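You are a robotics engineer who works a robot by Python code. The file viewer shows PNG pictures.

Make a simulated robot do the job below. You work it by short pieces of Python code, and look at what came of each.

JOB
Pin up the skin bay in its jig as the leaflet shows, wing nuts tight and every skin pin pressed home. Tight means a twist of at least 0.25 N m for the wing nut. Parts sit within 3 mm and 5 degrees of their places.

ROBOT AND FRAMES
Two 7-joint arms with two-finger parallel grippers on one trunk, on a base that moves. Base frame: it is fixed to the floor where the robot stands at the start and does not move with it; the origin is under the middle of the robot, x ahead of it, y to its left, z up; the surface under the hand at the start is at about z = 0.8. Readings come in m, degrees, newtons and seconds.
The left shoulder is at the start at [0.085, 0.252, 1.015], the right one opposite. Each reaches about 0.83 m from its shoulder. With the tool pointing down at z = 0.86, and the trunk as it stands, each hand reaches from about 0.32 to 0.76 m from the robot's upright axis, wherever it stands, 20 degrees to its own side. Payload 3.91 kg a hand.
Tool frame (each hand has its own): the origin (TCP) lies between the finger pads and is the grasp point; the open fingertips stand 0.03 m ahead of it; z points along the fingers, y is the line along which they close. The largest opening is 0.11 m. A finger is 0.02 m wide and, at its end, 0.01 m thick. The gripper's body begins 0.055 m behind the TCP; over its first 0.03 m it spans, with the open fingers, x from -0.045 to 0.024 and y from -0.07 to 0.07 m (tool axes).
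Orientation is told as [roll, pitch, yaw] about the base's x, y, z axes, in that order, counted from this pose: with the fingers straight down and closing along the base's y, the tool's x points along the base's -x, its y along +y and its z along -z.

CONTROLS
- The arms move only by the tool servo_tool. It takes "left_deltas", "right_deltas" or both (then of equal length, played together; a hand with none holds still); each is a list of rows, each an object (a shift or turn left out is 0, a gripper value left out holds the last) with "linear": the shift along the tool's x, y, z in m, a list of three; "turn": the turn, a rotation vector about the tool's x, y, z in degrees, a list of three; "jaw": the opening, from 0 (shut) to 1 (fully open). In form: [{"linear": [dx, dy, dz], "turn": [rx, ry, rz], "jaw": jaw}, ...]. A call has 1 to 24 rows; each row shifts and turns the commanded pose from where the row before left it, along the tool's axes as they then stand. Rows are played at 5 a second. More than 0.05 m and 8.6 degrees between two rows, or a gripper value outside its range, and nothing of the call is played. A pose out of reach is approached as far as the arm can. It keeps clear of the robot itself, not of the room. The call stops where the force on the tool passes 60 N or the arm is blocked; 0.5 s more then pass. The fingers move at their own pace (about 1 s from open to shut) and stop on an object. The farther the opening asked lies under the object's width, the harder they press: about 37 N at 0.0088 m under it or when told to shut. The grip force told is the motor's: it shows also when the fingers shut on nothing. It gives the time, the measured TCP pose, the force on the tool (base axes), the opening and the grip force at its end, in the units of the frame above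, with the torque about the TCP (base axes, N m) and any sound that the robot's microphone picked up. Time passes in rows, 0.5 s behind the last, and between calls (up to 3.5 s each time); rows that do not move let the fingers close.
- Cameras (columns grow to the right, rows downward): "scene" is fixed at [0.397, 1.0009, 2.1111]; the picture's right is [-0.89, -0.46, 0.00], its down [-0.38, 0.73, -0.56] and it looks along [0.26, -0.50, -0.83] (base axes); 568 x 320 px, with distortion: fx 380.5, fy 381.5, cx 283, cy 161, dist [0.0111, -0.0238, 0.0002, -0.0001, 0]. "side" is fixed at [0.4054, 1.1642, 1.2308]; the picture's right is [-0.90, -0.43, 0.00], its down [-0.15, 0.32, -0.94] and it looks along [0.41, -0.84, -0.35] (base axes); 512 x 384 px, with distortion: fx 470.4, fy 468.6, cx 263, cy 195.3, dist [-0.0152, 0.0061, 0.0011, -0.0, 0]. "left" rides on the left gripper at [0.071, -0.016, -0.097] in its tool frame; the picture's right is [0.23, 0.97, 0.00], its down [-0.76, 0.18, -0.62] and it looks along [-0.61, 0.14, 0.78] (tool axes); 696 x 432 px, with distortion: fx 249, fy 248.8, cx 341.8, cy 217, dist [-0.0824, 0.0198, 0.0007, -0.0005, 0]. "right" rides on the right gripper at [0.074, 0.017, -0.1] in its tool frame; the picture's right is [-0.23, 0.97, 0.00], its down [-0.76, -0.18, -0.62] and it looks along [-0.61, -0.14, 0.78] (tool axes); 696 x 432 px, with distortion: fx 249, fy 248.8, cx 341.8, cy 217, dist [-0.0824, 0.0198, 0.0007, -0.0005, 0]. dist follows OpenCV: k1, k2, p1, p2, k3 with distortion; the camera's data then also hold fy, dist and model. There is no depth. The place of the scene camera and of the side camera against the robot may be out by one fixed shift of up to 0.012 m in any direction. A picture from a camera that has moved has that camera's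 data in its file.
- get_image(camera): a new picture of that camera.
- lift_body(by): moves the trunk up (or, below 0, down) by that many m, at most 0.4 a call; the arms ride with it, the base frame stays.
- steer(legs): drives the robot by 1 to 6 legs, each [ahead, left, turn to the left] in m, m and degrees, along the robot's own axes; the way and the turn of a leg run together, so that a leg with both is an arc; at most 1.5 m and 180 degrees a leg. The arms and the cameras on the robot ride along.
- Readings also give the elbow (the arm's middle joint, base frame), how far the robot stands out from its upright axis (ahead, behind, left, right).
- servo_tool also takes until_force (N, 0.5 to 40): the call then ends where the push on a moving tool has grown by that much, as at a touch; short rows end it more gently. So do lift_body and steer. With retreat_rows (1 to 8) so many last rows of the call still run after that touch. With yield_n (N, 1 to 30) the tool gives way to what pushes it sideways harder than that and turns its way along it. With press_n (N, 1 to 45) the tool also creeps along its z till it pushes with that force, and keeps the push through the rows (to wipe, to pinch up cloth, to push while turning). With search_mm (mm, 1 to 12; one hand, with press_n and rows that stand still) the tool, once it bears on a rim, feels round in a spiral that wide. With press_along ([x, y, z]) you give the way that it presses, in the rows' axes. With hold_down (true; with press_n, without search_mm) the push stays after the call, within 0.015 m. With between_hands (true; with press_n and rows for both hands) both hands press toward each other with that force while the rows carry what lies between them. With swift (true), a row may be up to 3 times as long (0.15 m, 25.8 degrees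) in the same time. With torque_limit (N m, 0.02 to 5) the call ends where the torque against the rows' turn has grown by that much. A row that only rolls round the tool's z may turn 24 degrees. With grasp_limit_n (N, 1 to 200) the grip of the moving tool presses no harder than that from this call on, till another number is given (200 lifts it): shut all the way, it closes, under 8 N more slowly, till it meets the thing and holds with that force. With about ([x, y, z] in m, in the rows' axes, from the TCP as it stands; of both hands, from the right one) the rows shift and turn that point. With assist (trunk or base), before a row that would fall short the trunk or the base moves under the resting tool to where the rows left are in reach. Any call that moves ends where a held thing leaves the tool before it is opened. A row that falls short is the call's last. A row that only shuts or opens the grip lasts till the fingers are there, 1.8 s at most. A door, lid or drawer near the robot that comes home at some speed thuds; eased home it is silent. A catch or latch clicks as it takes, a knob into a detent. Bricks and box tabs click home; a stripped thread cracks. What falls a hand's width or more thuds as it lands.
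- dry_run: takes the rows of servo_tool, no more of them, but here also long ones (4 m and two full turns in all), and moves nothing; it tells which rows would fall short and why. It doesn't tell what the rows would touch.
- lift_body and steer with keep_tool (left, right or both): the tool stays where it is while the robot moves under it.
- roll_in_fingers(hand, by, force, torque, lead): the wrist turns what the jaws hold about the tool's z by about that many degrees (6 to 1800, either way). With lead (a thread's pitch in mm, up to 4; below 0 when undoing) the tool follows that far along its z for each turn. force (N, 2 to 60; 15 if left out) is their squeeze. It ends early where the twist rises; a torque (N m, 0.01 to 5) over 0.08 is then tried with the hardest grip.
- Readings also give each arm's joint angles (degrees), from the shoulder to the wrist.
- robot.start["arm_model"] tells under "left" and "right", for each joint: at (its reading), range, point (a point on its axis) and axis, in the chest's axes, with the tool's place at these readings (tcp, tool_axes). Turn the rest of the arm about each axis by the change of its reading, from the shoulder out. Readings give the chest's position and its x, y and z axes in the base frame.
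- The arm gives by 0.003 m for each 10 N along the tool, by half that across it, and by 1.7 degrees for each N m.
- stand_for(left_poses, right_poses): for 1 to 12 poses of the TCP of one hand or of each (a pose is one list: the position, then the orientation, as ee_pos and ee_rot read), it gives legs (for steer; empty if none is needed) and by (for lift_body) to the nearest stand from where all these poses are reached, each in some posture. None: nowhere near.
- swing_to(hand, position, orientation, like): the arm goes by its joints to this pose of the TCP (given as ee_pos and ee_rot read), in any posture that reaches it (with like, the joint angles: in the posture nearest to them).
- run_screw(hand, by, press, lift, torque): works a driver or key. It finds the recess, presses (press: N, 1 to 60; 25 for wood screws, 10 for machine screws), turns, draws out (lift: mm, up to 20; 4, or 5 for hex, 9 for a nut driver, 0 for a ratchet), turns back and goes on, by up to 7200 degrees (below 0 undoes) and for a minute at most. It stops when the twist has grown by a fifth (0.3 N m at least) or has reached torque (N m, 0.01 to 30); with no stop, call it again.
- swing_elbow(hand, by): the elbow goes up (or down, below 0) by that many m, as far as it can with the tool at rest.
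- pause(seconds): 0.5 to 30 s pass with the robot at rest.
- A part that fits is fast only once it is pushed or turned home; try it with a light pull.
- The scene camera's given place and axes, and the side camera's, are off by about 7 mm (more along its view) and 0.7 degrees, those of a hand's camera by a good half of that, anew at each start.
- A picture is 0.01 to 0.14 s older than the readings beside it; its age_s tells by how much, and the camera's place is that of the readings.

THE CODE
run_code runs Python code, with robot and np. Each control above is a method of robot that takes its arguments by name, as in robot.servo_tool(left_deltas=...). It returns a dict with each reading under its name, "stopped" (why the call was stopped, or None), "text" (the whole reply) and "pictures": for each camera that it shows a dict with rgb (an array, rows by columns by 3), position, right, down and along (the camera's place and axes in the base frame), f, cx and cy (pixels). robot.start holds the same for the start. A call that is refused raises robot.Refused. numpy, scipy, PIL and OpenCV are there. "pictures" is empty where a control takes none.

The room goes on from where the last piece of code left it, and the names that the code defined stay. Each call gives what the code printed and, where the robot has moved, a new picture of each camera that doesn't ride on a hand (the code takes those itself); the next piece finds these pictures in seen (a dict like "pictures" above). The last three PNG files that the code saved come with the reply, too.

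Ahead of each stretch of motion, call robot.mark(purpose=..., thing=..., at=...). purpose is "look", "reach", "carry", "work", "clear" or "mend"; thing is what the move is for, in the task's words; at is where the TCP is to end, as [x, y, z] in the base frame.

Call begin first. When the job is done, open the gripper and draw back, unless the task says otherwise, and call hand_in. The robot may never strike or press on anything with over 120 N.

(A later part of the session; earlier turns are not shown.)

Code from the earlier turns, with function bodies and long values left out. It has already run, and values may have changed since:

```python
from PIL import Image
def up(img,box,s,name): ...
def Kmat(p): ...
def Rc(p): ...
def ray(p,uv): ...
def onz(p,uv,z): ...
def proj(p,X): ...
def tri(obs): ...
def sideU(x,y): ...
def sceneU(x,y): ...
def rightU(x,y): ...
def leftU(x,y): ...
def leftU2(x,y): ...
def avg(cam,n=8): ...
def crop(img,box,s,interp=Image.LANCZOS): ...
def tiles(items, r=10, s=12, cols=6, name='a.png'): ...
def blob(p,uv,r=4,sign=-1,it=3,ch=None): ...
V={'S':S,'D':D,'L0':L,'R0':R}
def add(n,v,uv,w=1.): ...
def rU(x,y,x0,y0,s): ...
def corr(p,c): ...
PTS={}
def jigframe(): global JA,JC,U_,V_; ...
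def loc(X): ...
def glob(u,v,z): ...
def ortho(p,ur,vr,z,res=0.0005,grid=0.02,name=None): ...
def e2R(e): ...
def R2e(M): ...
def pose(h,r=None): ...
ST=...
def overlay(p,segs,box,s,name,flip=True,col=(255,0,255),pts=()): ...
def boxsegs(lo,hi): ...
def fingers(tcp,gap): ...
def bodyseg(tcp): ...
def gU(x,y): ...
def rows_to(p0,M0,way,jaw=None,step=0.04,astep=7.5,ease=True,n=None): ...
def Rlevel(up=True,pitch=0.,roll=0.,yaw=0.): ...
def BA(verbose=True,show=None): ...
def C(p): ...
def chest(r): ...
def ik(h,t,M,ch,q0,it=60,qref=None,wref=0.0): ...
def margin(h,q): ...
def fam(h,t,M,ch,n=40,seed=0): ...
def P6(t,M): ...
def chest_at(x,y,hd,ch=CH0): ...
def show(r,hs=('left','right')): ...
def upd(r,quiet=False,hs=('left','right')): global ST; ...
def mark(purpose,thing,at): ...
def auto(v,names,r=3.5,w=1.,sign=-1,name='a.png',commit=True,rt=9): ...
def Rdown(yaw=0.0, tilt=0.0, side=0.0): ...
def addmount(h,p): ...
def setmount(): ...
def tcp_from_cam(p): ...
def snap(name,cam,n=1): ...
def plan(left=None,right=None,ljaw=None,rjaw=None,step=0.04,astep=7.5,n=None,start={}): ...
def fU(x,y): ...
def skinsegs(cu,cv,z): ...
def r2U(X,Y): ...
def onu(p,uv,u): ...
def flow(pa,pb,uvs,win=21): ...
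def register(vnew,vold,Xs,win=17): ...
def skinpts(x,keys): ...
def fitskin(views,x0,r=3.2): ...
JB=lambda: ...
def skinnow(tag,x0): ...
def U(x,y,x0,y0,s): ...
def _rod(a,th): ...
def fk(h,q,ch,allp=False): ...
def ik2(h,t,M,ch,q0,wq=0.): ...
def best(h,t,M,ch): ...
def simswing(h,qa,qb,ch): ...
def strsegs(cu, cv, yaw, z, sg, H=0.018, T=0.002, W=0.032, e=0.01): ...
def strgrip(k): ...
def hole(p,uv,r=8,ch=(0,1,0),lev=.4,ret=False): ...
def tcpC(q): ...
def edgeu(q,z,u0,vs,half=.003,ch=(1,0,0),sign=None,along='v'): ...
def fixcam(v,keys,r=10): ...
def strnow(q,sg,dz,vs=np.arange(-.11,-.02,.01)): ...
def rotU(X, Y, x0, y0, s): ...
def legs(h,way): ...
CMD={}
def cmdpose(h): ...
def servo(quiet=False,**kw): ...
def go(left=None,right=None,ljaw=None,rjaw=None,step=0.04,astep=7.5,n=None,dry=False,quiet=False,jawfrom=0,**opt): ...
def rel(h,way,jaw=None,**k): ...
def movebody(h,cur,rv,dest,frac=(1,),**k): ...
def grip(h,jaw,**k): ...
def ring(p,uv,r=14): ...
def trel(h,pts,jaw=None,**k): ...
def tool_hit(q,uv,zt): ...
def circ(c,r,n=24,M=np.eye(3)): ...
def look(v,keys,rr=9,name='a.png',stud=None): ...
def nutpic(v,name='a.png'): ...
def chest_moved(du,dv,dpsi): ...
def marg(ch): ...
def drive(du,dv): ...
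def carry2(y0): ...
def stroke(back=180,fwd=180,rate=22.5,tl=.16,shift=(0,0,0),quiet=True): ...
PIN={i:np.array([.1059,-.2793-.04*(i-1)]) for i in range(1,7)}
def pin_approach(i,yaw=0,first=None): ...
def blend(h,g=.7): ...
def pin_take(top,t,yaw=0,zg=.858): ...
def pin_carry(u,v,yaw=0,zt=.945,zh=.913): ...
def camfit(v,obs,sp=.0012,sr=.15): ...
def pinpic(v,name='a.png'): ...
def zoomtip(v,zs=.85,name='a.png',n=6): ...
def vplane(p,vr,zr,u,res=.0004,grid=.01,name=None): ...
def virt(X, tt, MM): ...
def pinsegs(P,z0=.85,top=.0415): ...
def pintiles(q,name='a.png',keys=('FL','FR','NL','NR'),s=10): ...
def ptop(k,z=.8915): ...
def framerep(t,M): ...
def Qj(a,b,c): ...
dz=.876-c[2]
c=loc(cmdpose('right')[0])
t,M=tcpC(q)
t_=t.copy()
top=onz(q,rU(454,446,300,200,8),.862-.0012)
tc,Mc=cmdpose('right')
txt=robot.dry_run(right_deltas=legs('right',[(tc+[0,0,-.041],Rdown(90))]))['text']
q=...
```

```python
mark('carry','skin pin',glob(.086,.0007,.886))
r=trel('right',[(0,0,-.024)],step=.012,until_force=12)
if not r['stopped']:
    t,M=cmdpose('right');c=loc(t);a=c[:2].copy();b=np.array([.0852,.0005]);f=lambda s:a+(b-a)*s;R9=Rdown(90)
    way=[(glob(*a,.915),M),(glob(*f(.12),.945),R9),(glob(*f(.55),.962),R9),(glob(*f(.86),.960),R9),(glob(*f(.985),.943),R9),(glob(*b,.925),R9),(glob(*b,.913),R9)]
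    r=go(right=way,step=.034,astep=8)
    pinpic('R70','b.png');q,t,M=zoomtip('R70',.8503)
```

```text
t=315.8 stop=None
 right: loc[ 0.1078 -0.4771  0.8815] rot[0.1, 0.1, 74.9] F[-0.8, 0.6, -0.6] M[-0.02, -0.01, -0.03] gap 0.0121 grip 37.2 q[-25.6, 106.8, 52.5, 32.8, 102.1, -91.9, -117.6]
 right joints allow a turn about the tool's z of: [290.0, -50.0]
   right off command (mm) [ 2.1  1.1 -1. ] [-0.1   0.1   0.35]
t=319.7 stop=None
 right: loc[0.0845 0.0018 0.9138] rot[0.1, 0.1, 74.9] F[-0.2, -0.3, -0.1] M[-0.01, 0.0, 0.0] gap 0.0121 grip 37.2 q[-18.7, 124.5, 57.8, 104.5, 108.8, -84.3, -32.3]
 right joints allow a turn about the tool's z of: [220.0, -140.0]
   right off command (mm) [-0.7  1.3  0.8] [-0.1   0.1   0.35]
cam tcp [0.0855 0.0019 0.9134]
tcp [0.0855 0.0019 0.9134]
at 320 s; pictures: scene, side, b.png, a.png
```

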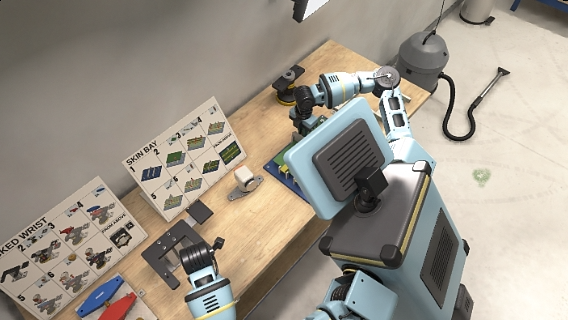

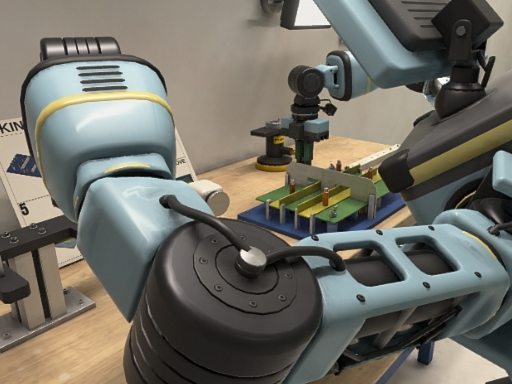

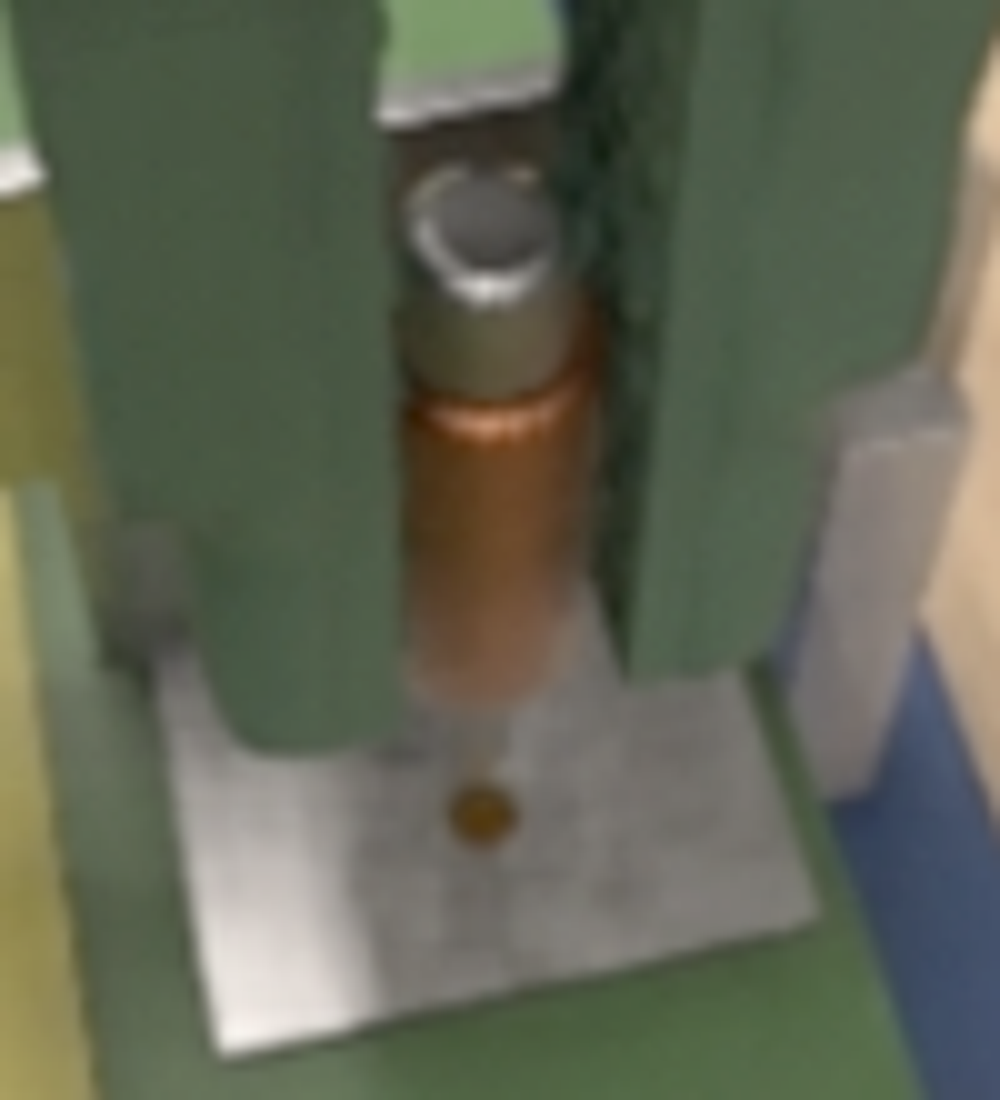

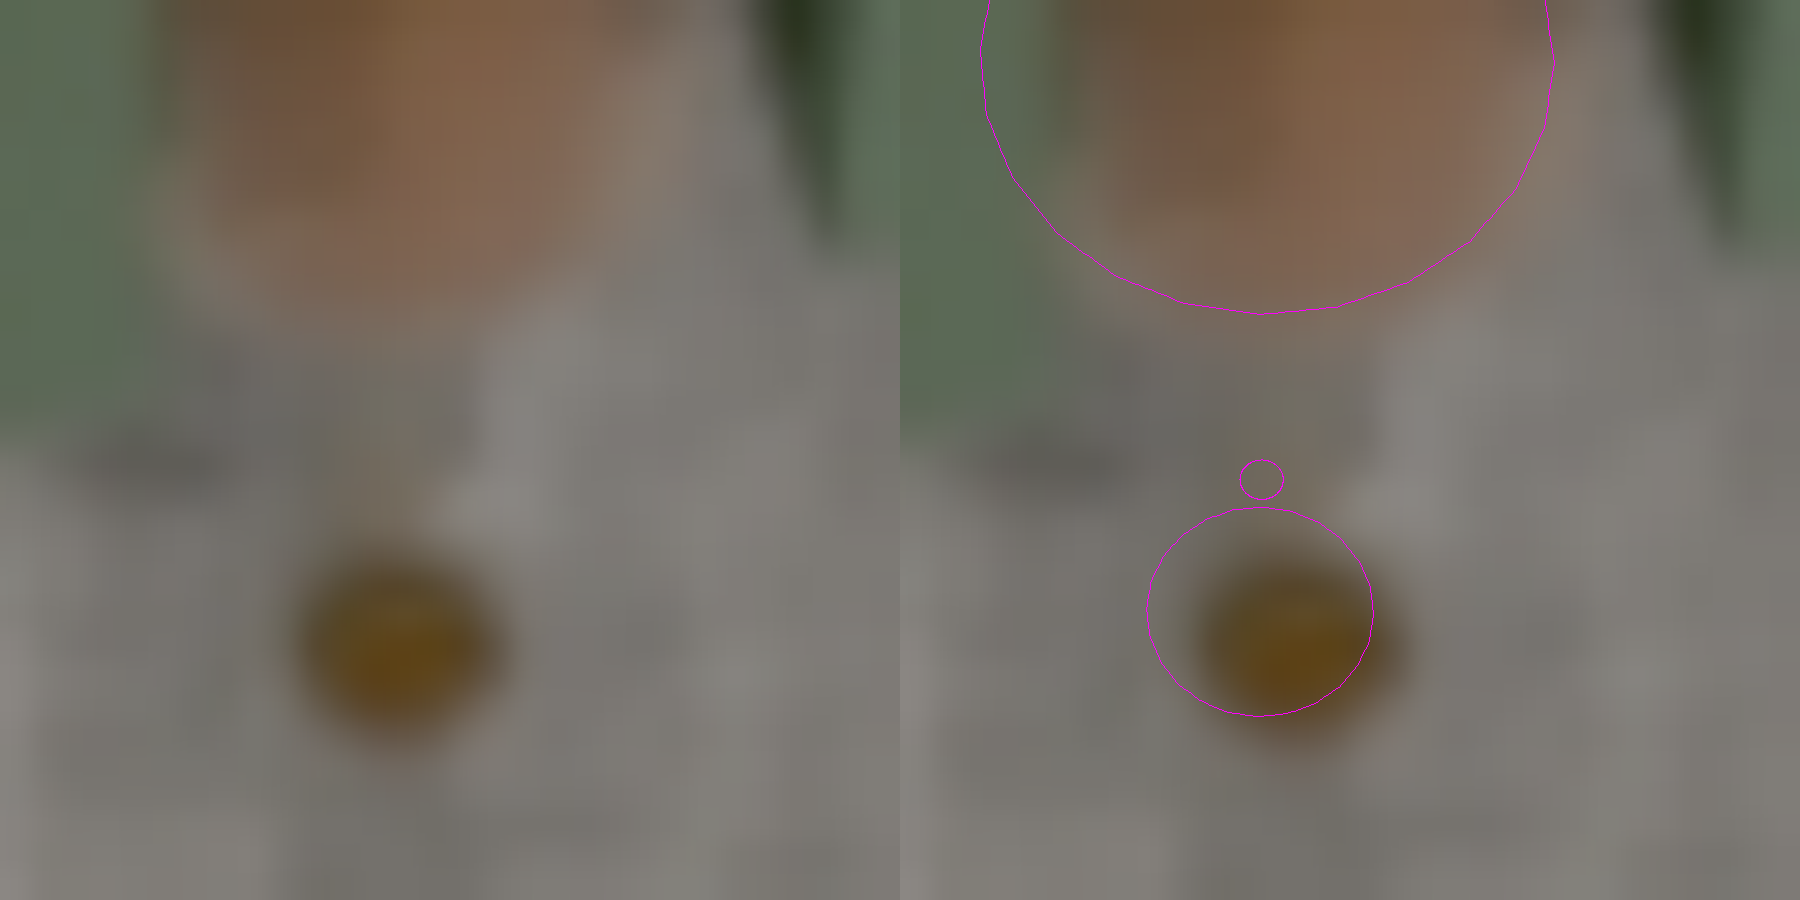

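```python
mark('work','skin pin',glob(.086,.0007,.886))
c=loc(cmdpose('right')[0]);dz=.877-c[2]
r=rel('right',[(.0003,-.0003,-.002),(.0003,-.0003,dz)],step=.002,until_force=15)
pinpic('R71')
```

```text
t=324.1 stop=stopped in row 19 (right hand): the force on the tool changed by as much as was asked; the commanded pose now lies on the row's line, as far along as the tool got
 right: loc[0.0849 0.0031 0.8869] rot[0.2, 0.1, 74.9] F[-1.2, 2.1, 4.1] M[0.04, 0.07, 0.02] gap 0.0121 grip 36.5 q[-20.6, 124.3, 56.2, 105.4, 107.0, -81.1, -32.0]
 right joints allow a turn about the tool's z of: [220.0, -140.0]
 heard: snap
 stopped in row 19 (right hand): the force on the tool changed by as much as was asked; the commanded pose now lies on the row's line, as far along as the tool got
cam tcp [0.0858 0.0033 0.8877]
at 324 s; pictures: scene, side, a.png
```

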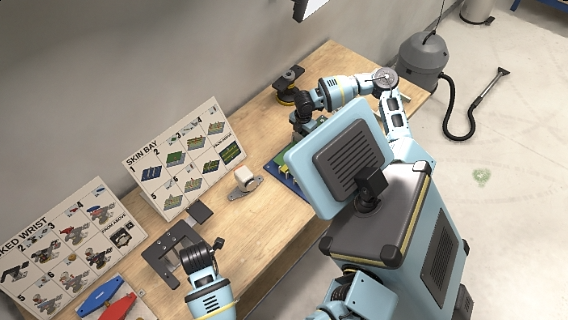

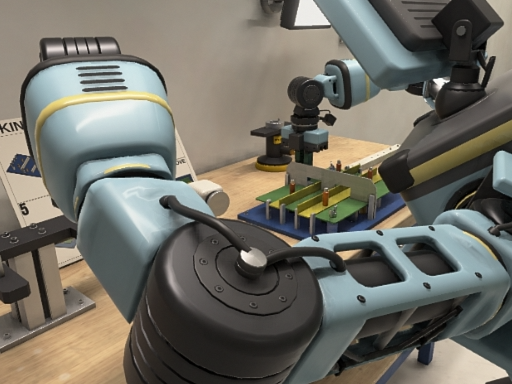

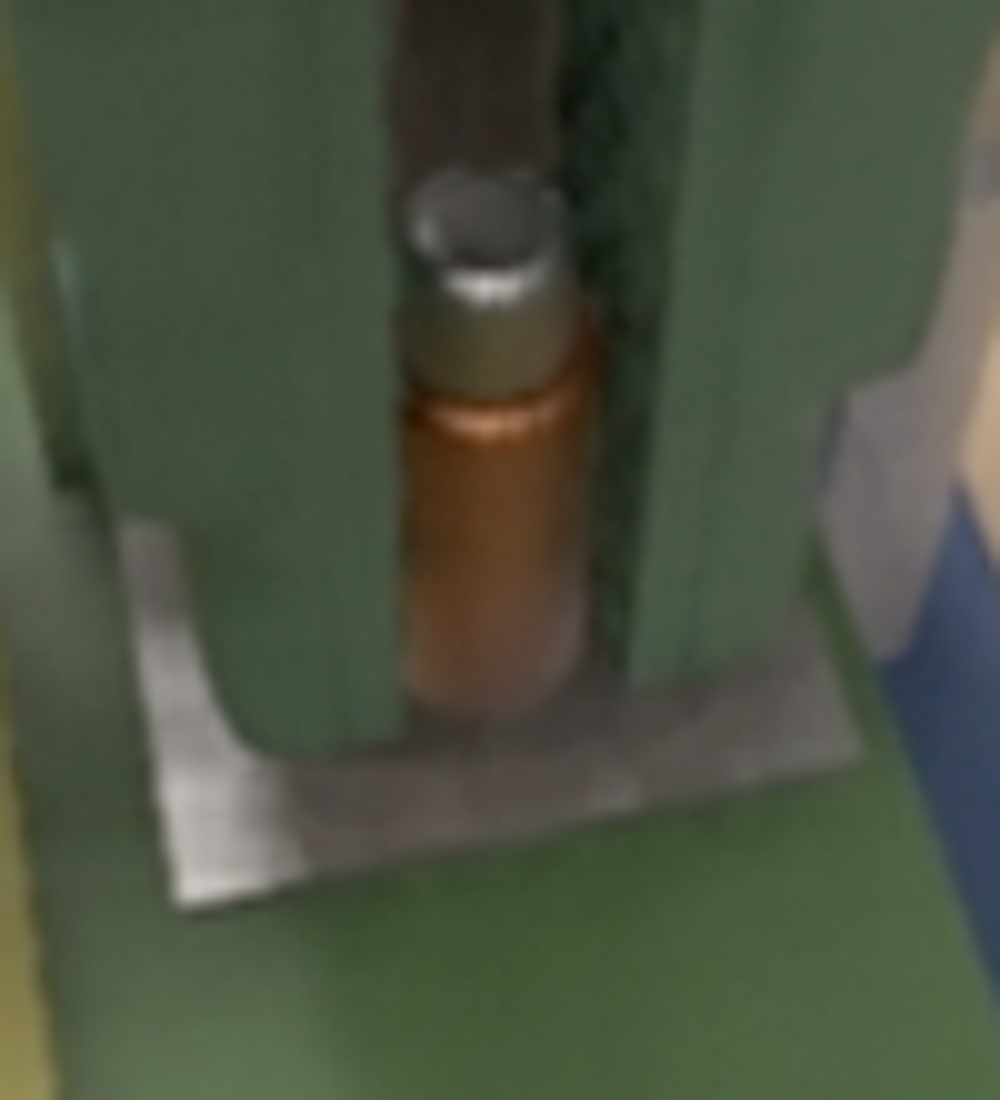

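```python
CMD['right']=(pose('right')[0],Rdown(90))
c=loc(cmdpose('right')[0]);R9=Rdown(90)
mark('clear','skin pin',glob(0,-.17,1.03))
r=grip('right',.2,quiet=True)
way=[(glob(c[0],c[1],.93),R9),(glob(c[0]-.008,c[1]-.015,.965),R9),(glob(0,-.17,1.03),R9)]
r=go(right=way,rjaw=1.0,step=.034,jawfrom=3)
snap('R72','right',6);q=C('R72')
overlay(q,[],(0,0,696,432),2,'a.png')
snap('D72','side',6)
Image.fromarray(crop(V['D72']['rgb'],(230,130,430,260),7,Image.BICUBIC)).save('b.png')
```

```text
t=327.1 stop=None
 right: loc[ 0.0017 -0.1724  1.0289] rot[0.1, 0.0, 74.9] F[-0.1, -0.5, 0.1] M[0.01, 0.01, -0.02] gap 0.11 grip 0.1 q[17.2, 99.5, 48.9, 108.3, 110.0, -115.4, -46.4]
 right joints allow a turn about the tool's z of: [220.0, -120.0]
   right off command (mm) [ 1.7 -2.4 -1.1] [-0.    0.1   0.35]
at 327 s; pictures: scene, side, a.png, b.png
```

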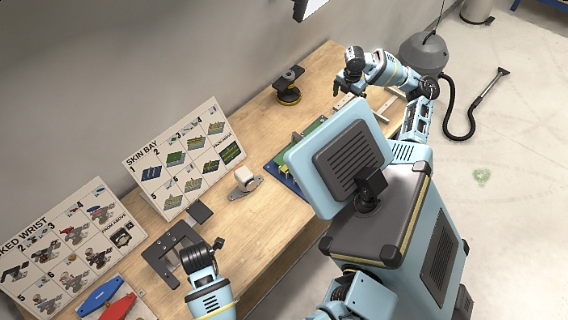

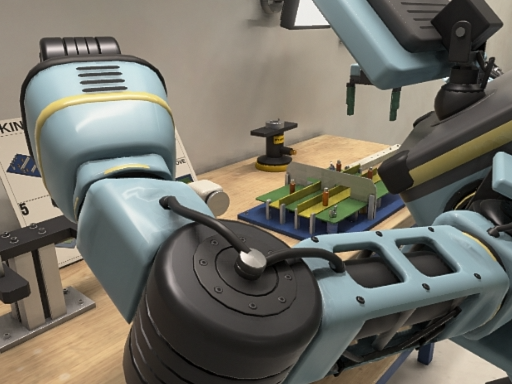

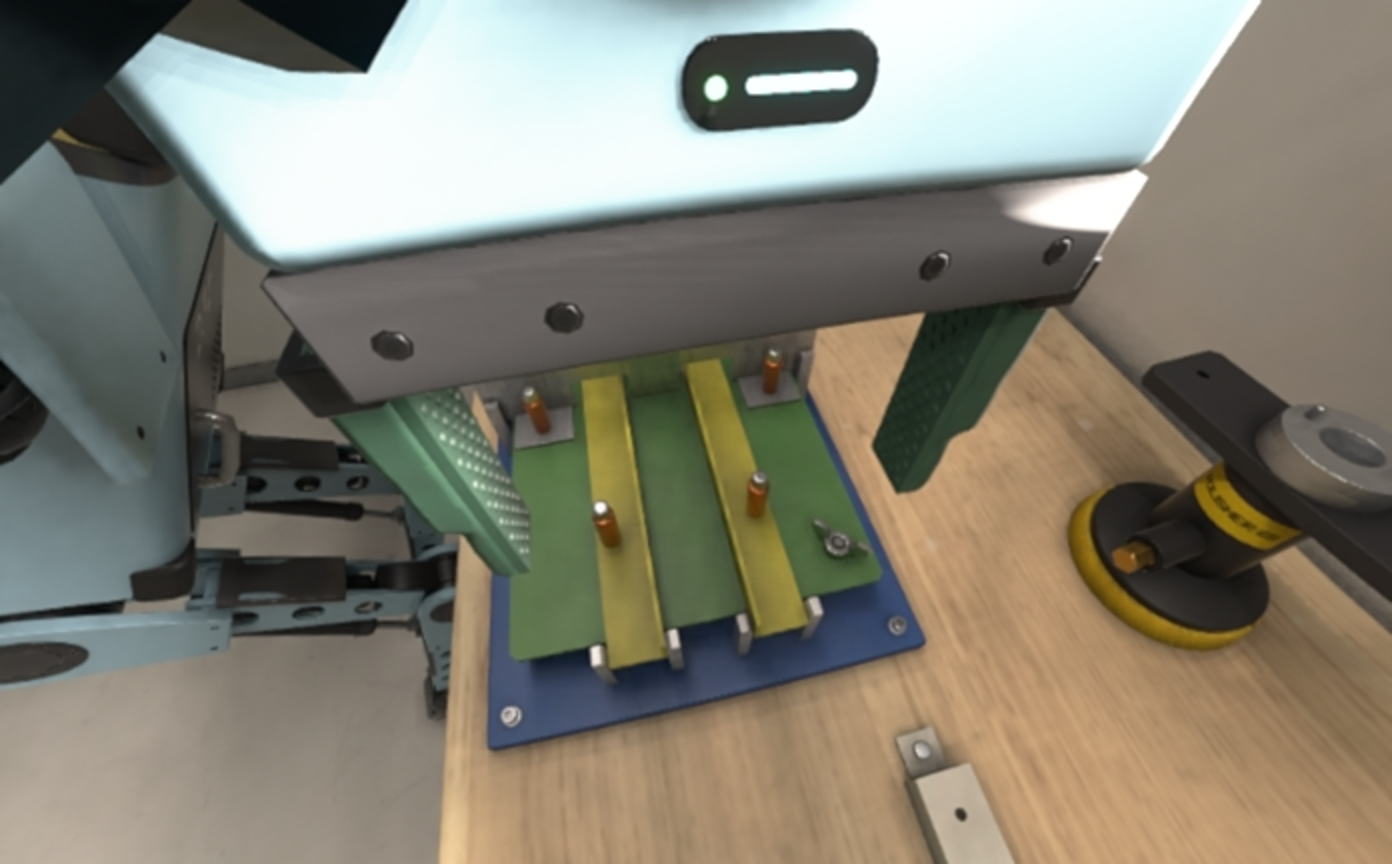

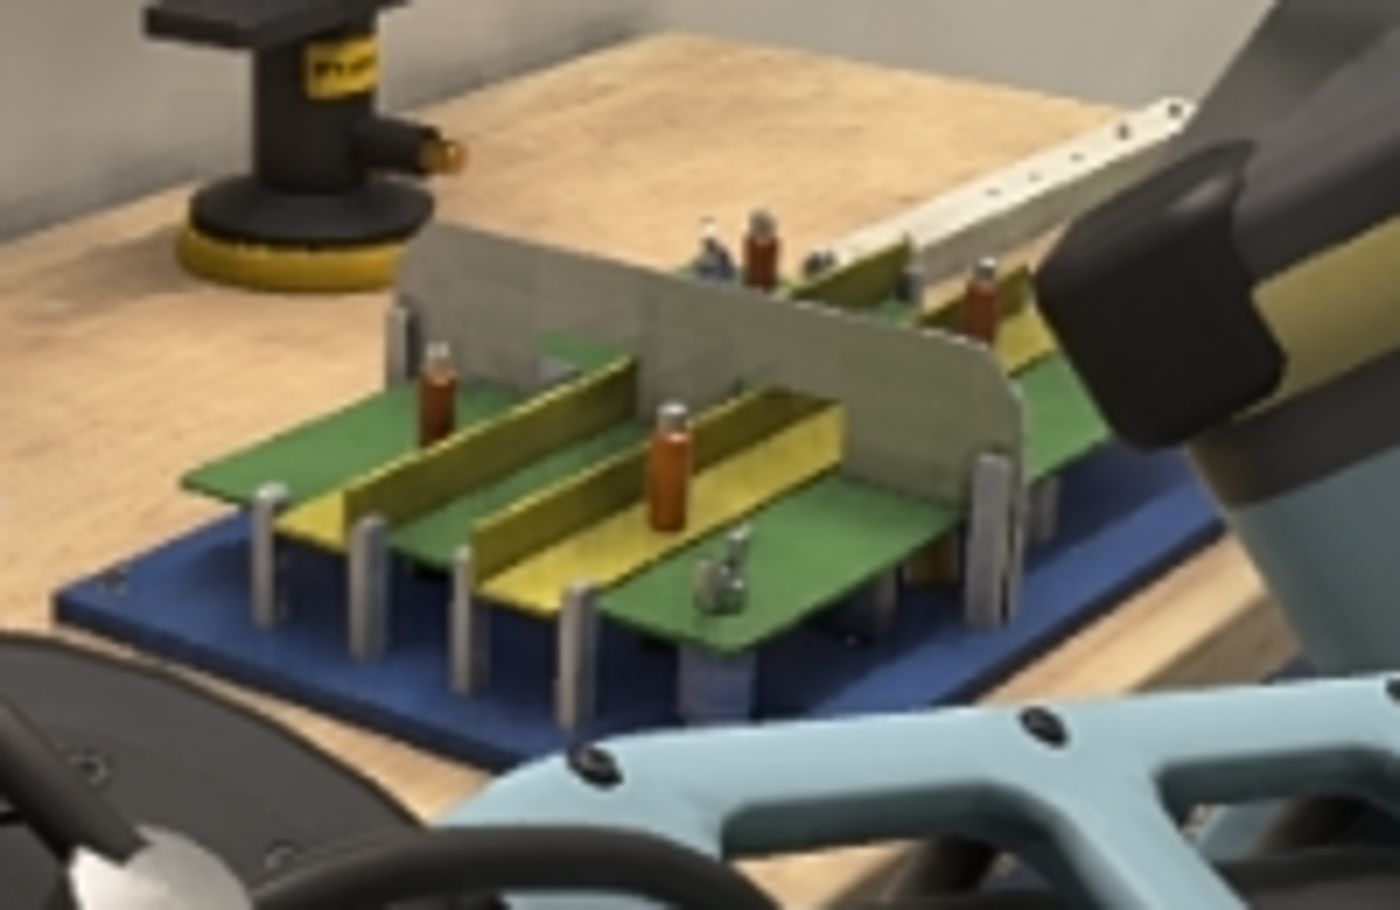

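```python
q=C('R72')
segs=[]
for k in('jsNM','jsFM','jsNR','jsFR'): segs+=pinsegs(PTS[k],.8502)
segs+=[(glob(-.125,.0185,.8473),glob(.125,.0185,.8473))]
g=dict(q,rgb=(255*(q['rgb']/255.)**.75).astype(np.uint8))
overlay(g,segs,(230,160,450,300),7,'a.png')
snap('S72','scene',4)
im=Image.new('RGB',(1136,1280))
im.paste(Image.fromarray(V['S']['rgb']).resize((1136,640),Image.BICUBIC),(0,0));im.paste(Image.fromarray(V['S72']['rgb']).resize((1136,640),Image.BICUBIC),(0,640));im.save('b.png')
Image.fromarray(crop(V['S72']['rgb'],(115,90,255,225),9,Image.BICUBIC)).save('c.png')
print(ST['left_finger_gap'],ST['left_grasp_force'],loc(pose('left')[0]))
```

```text
0.014 0.0 [-0.1308  0.6805  1.0032]
at 327 s; pictures: a.png, b.png, c.png
```

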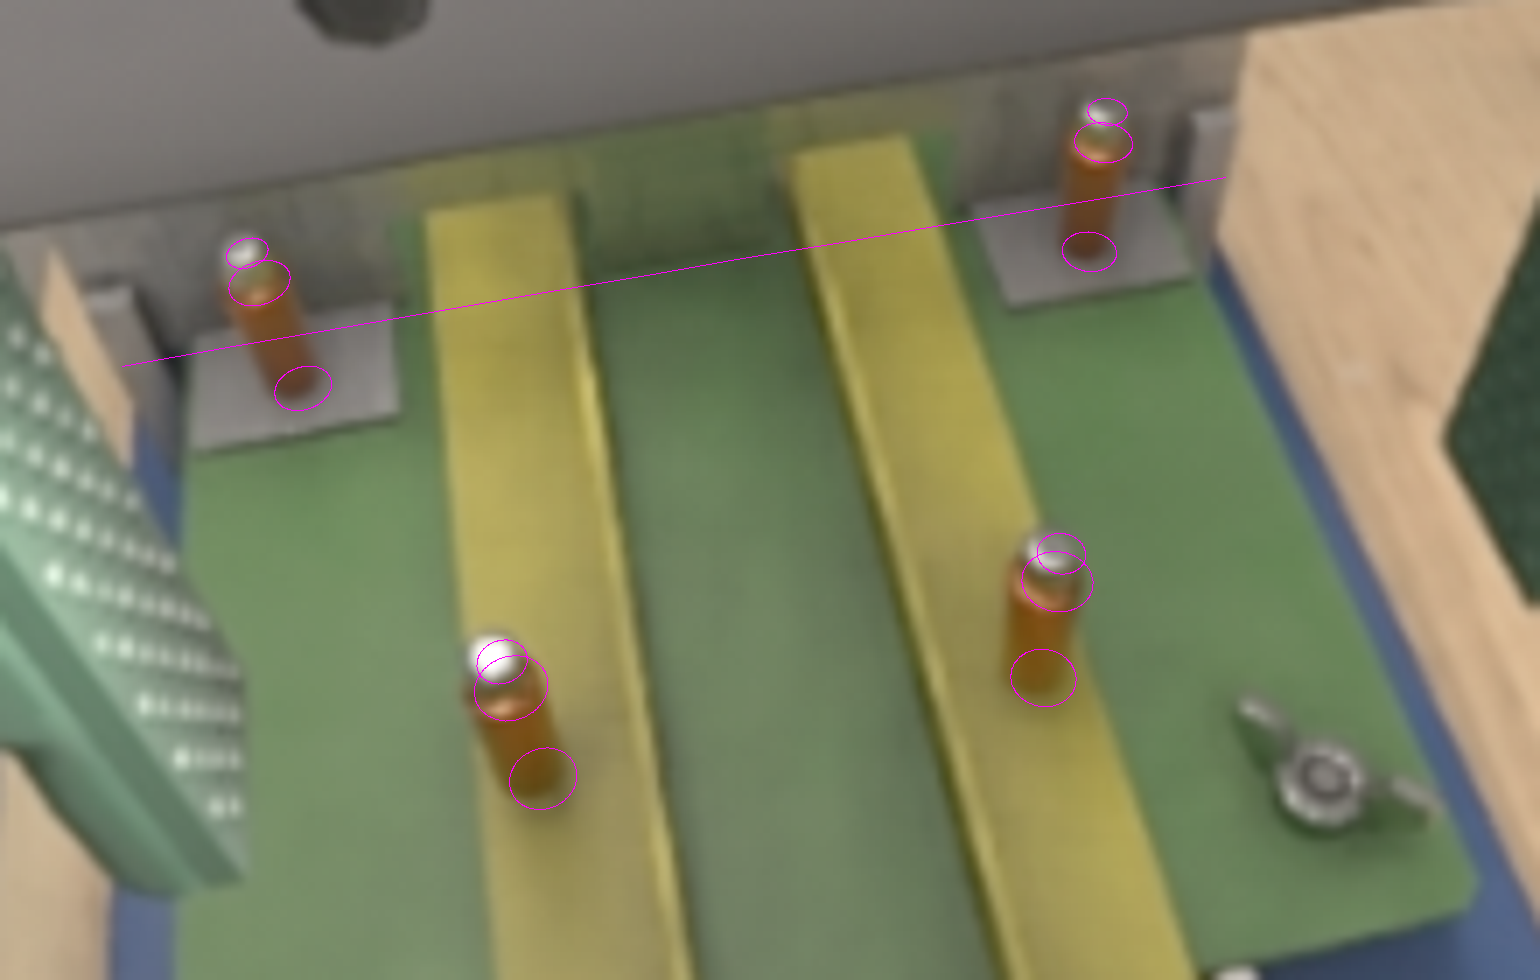

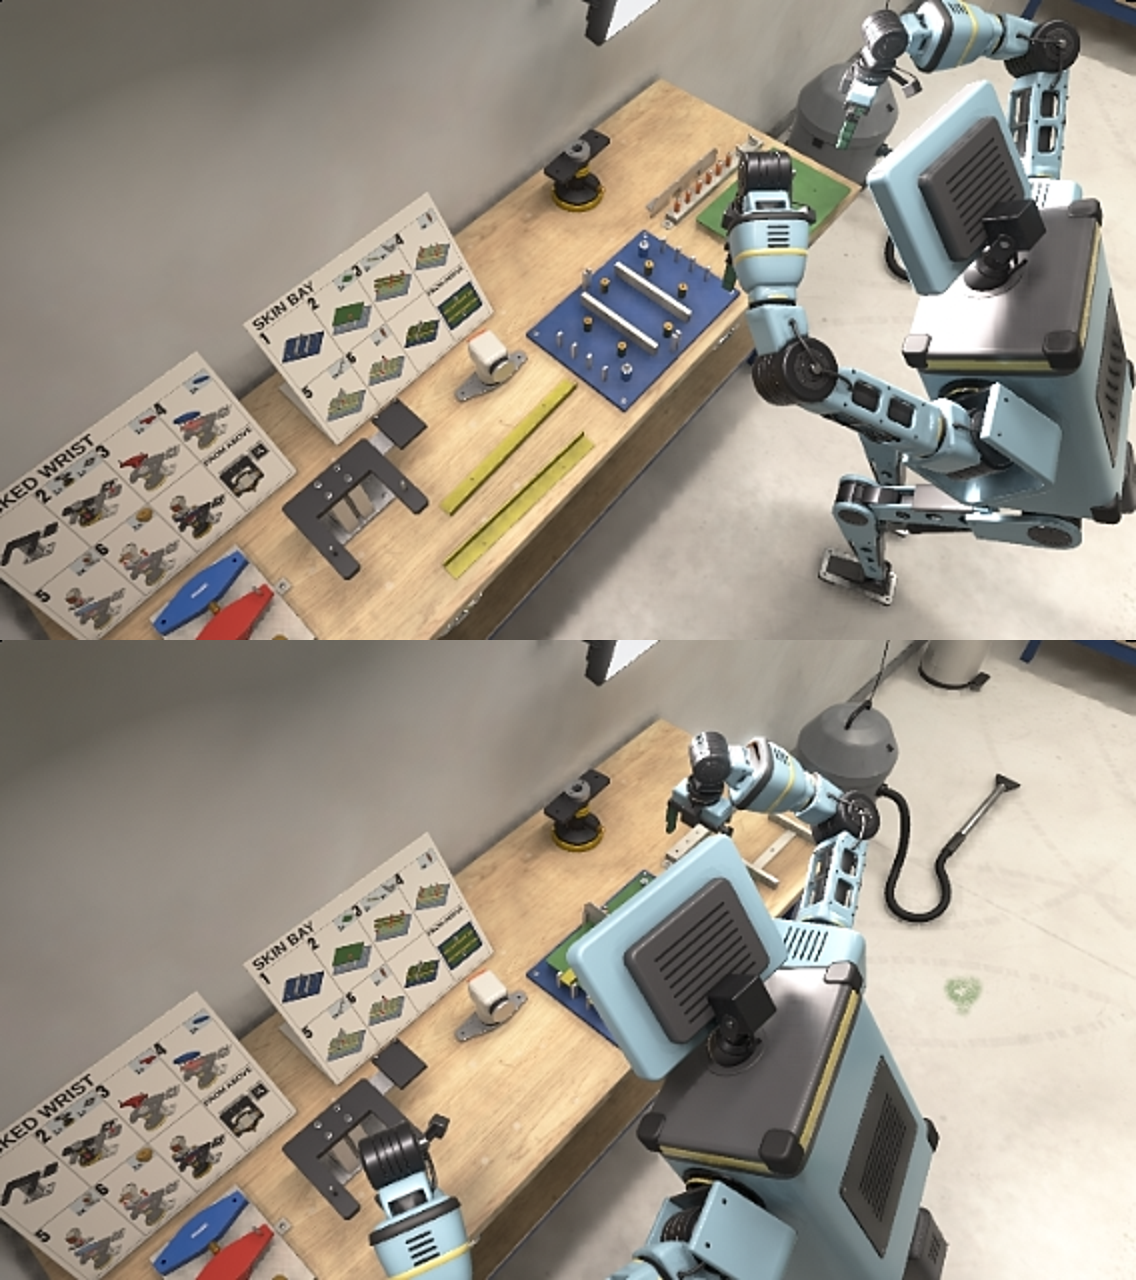

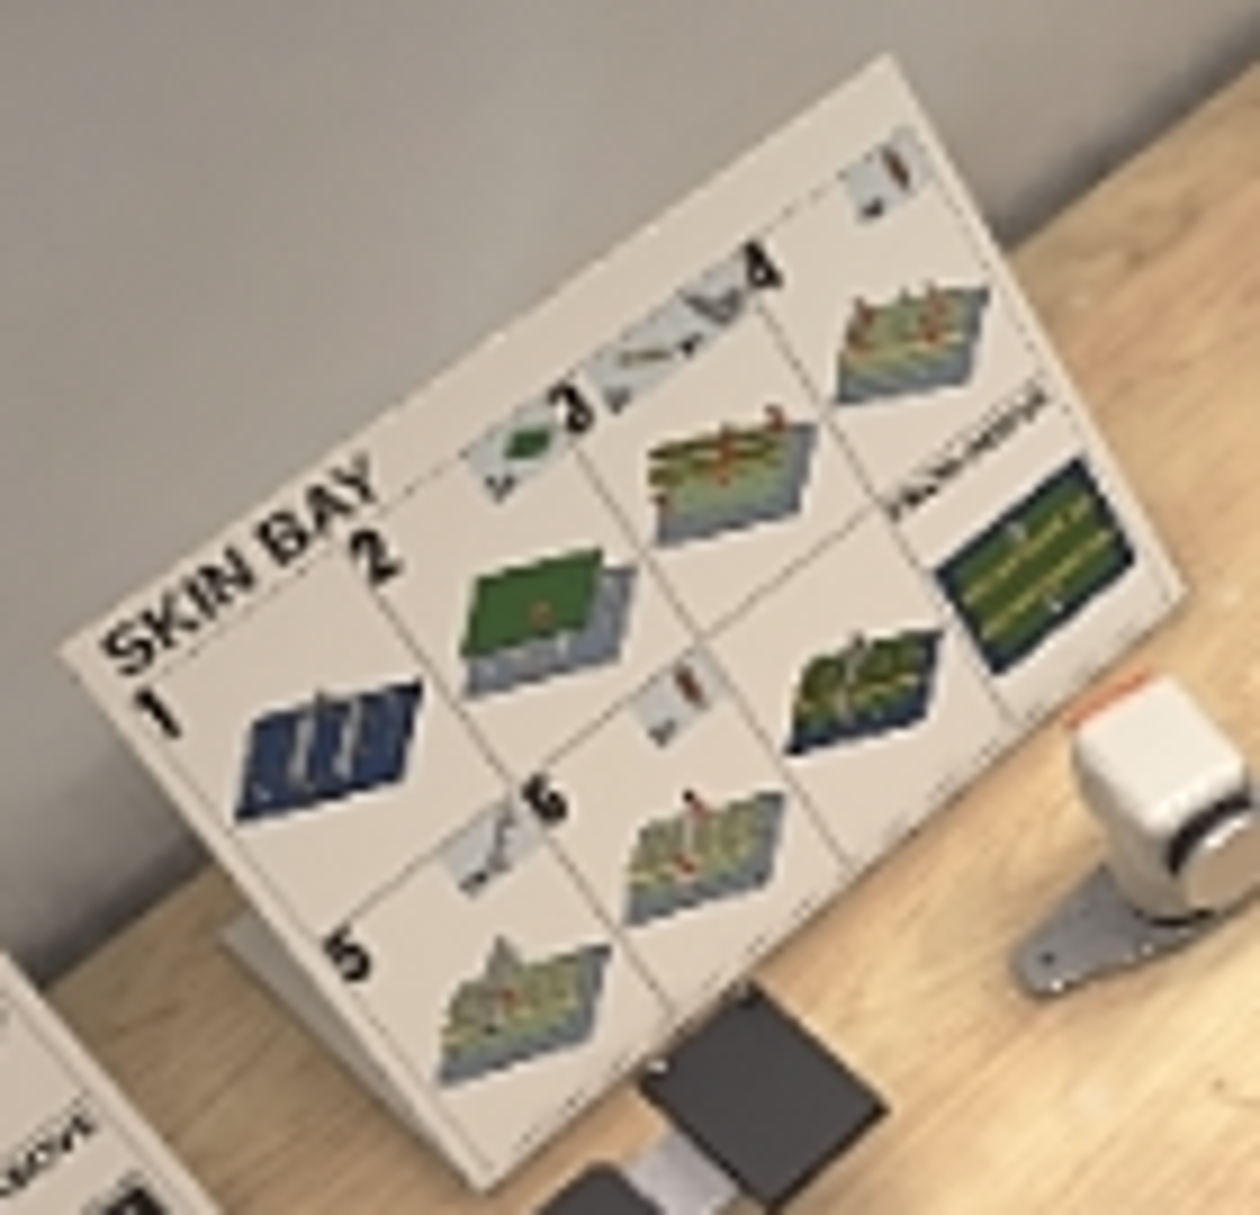

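Request:
hand_in()

```text
Handed in.
```

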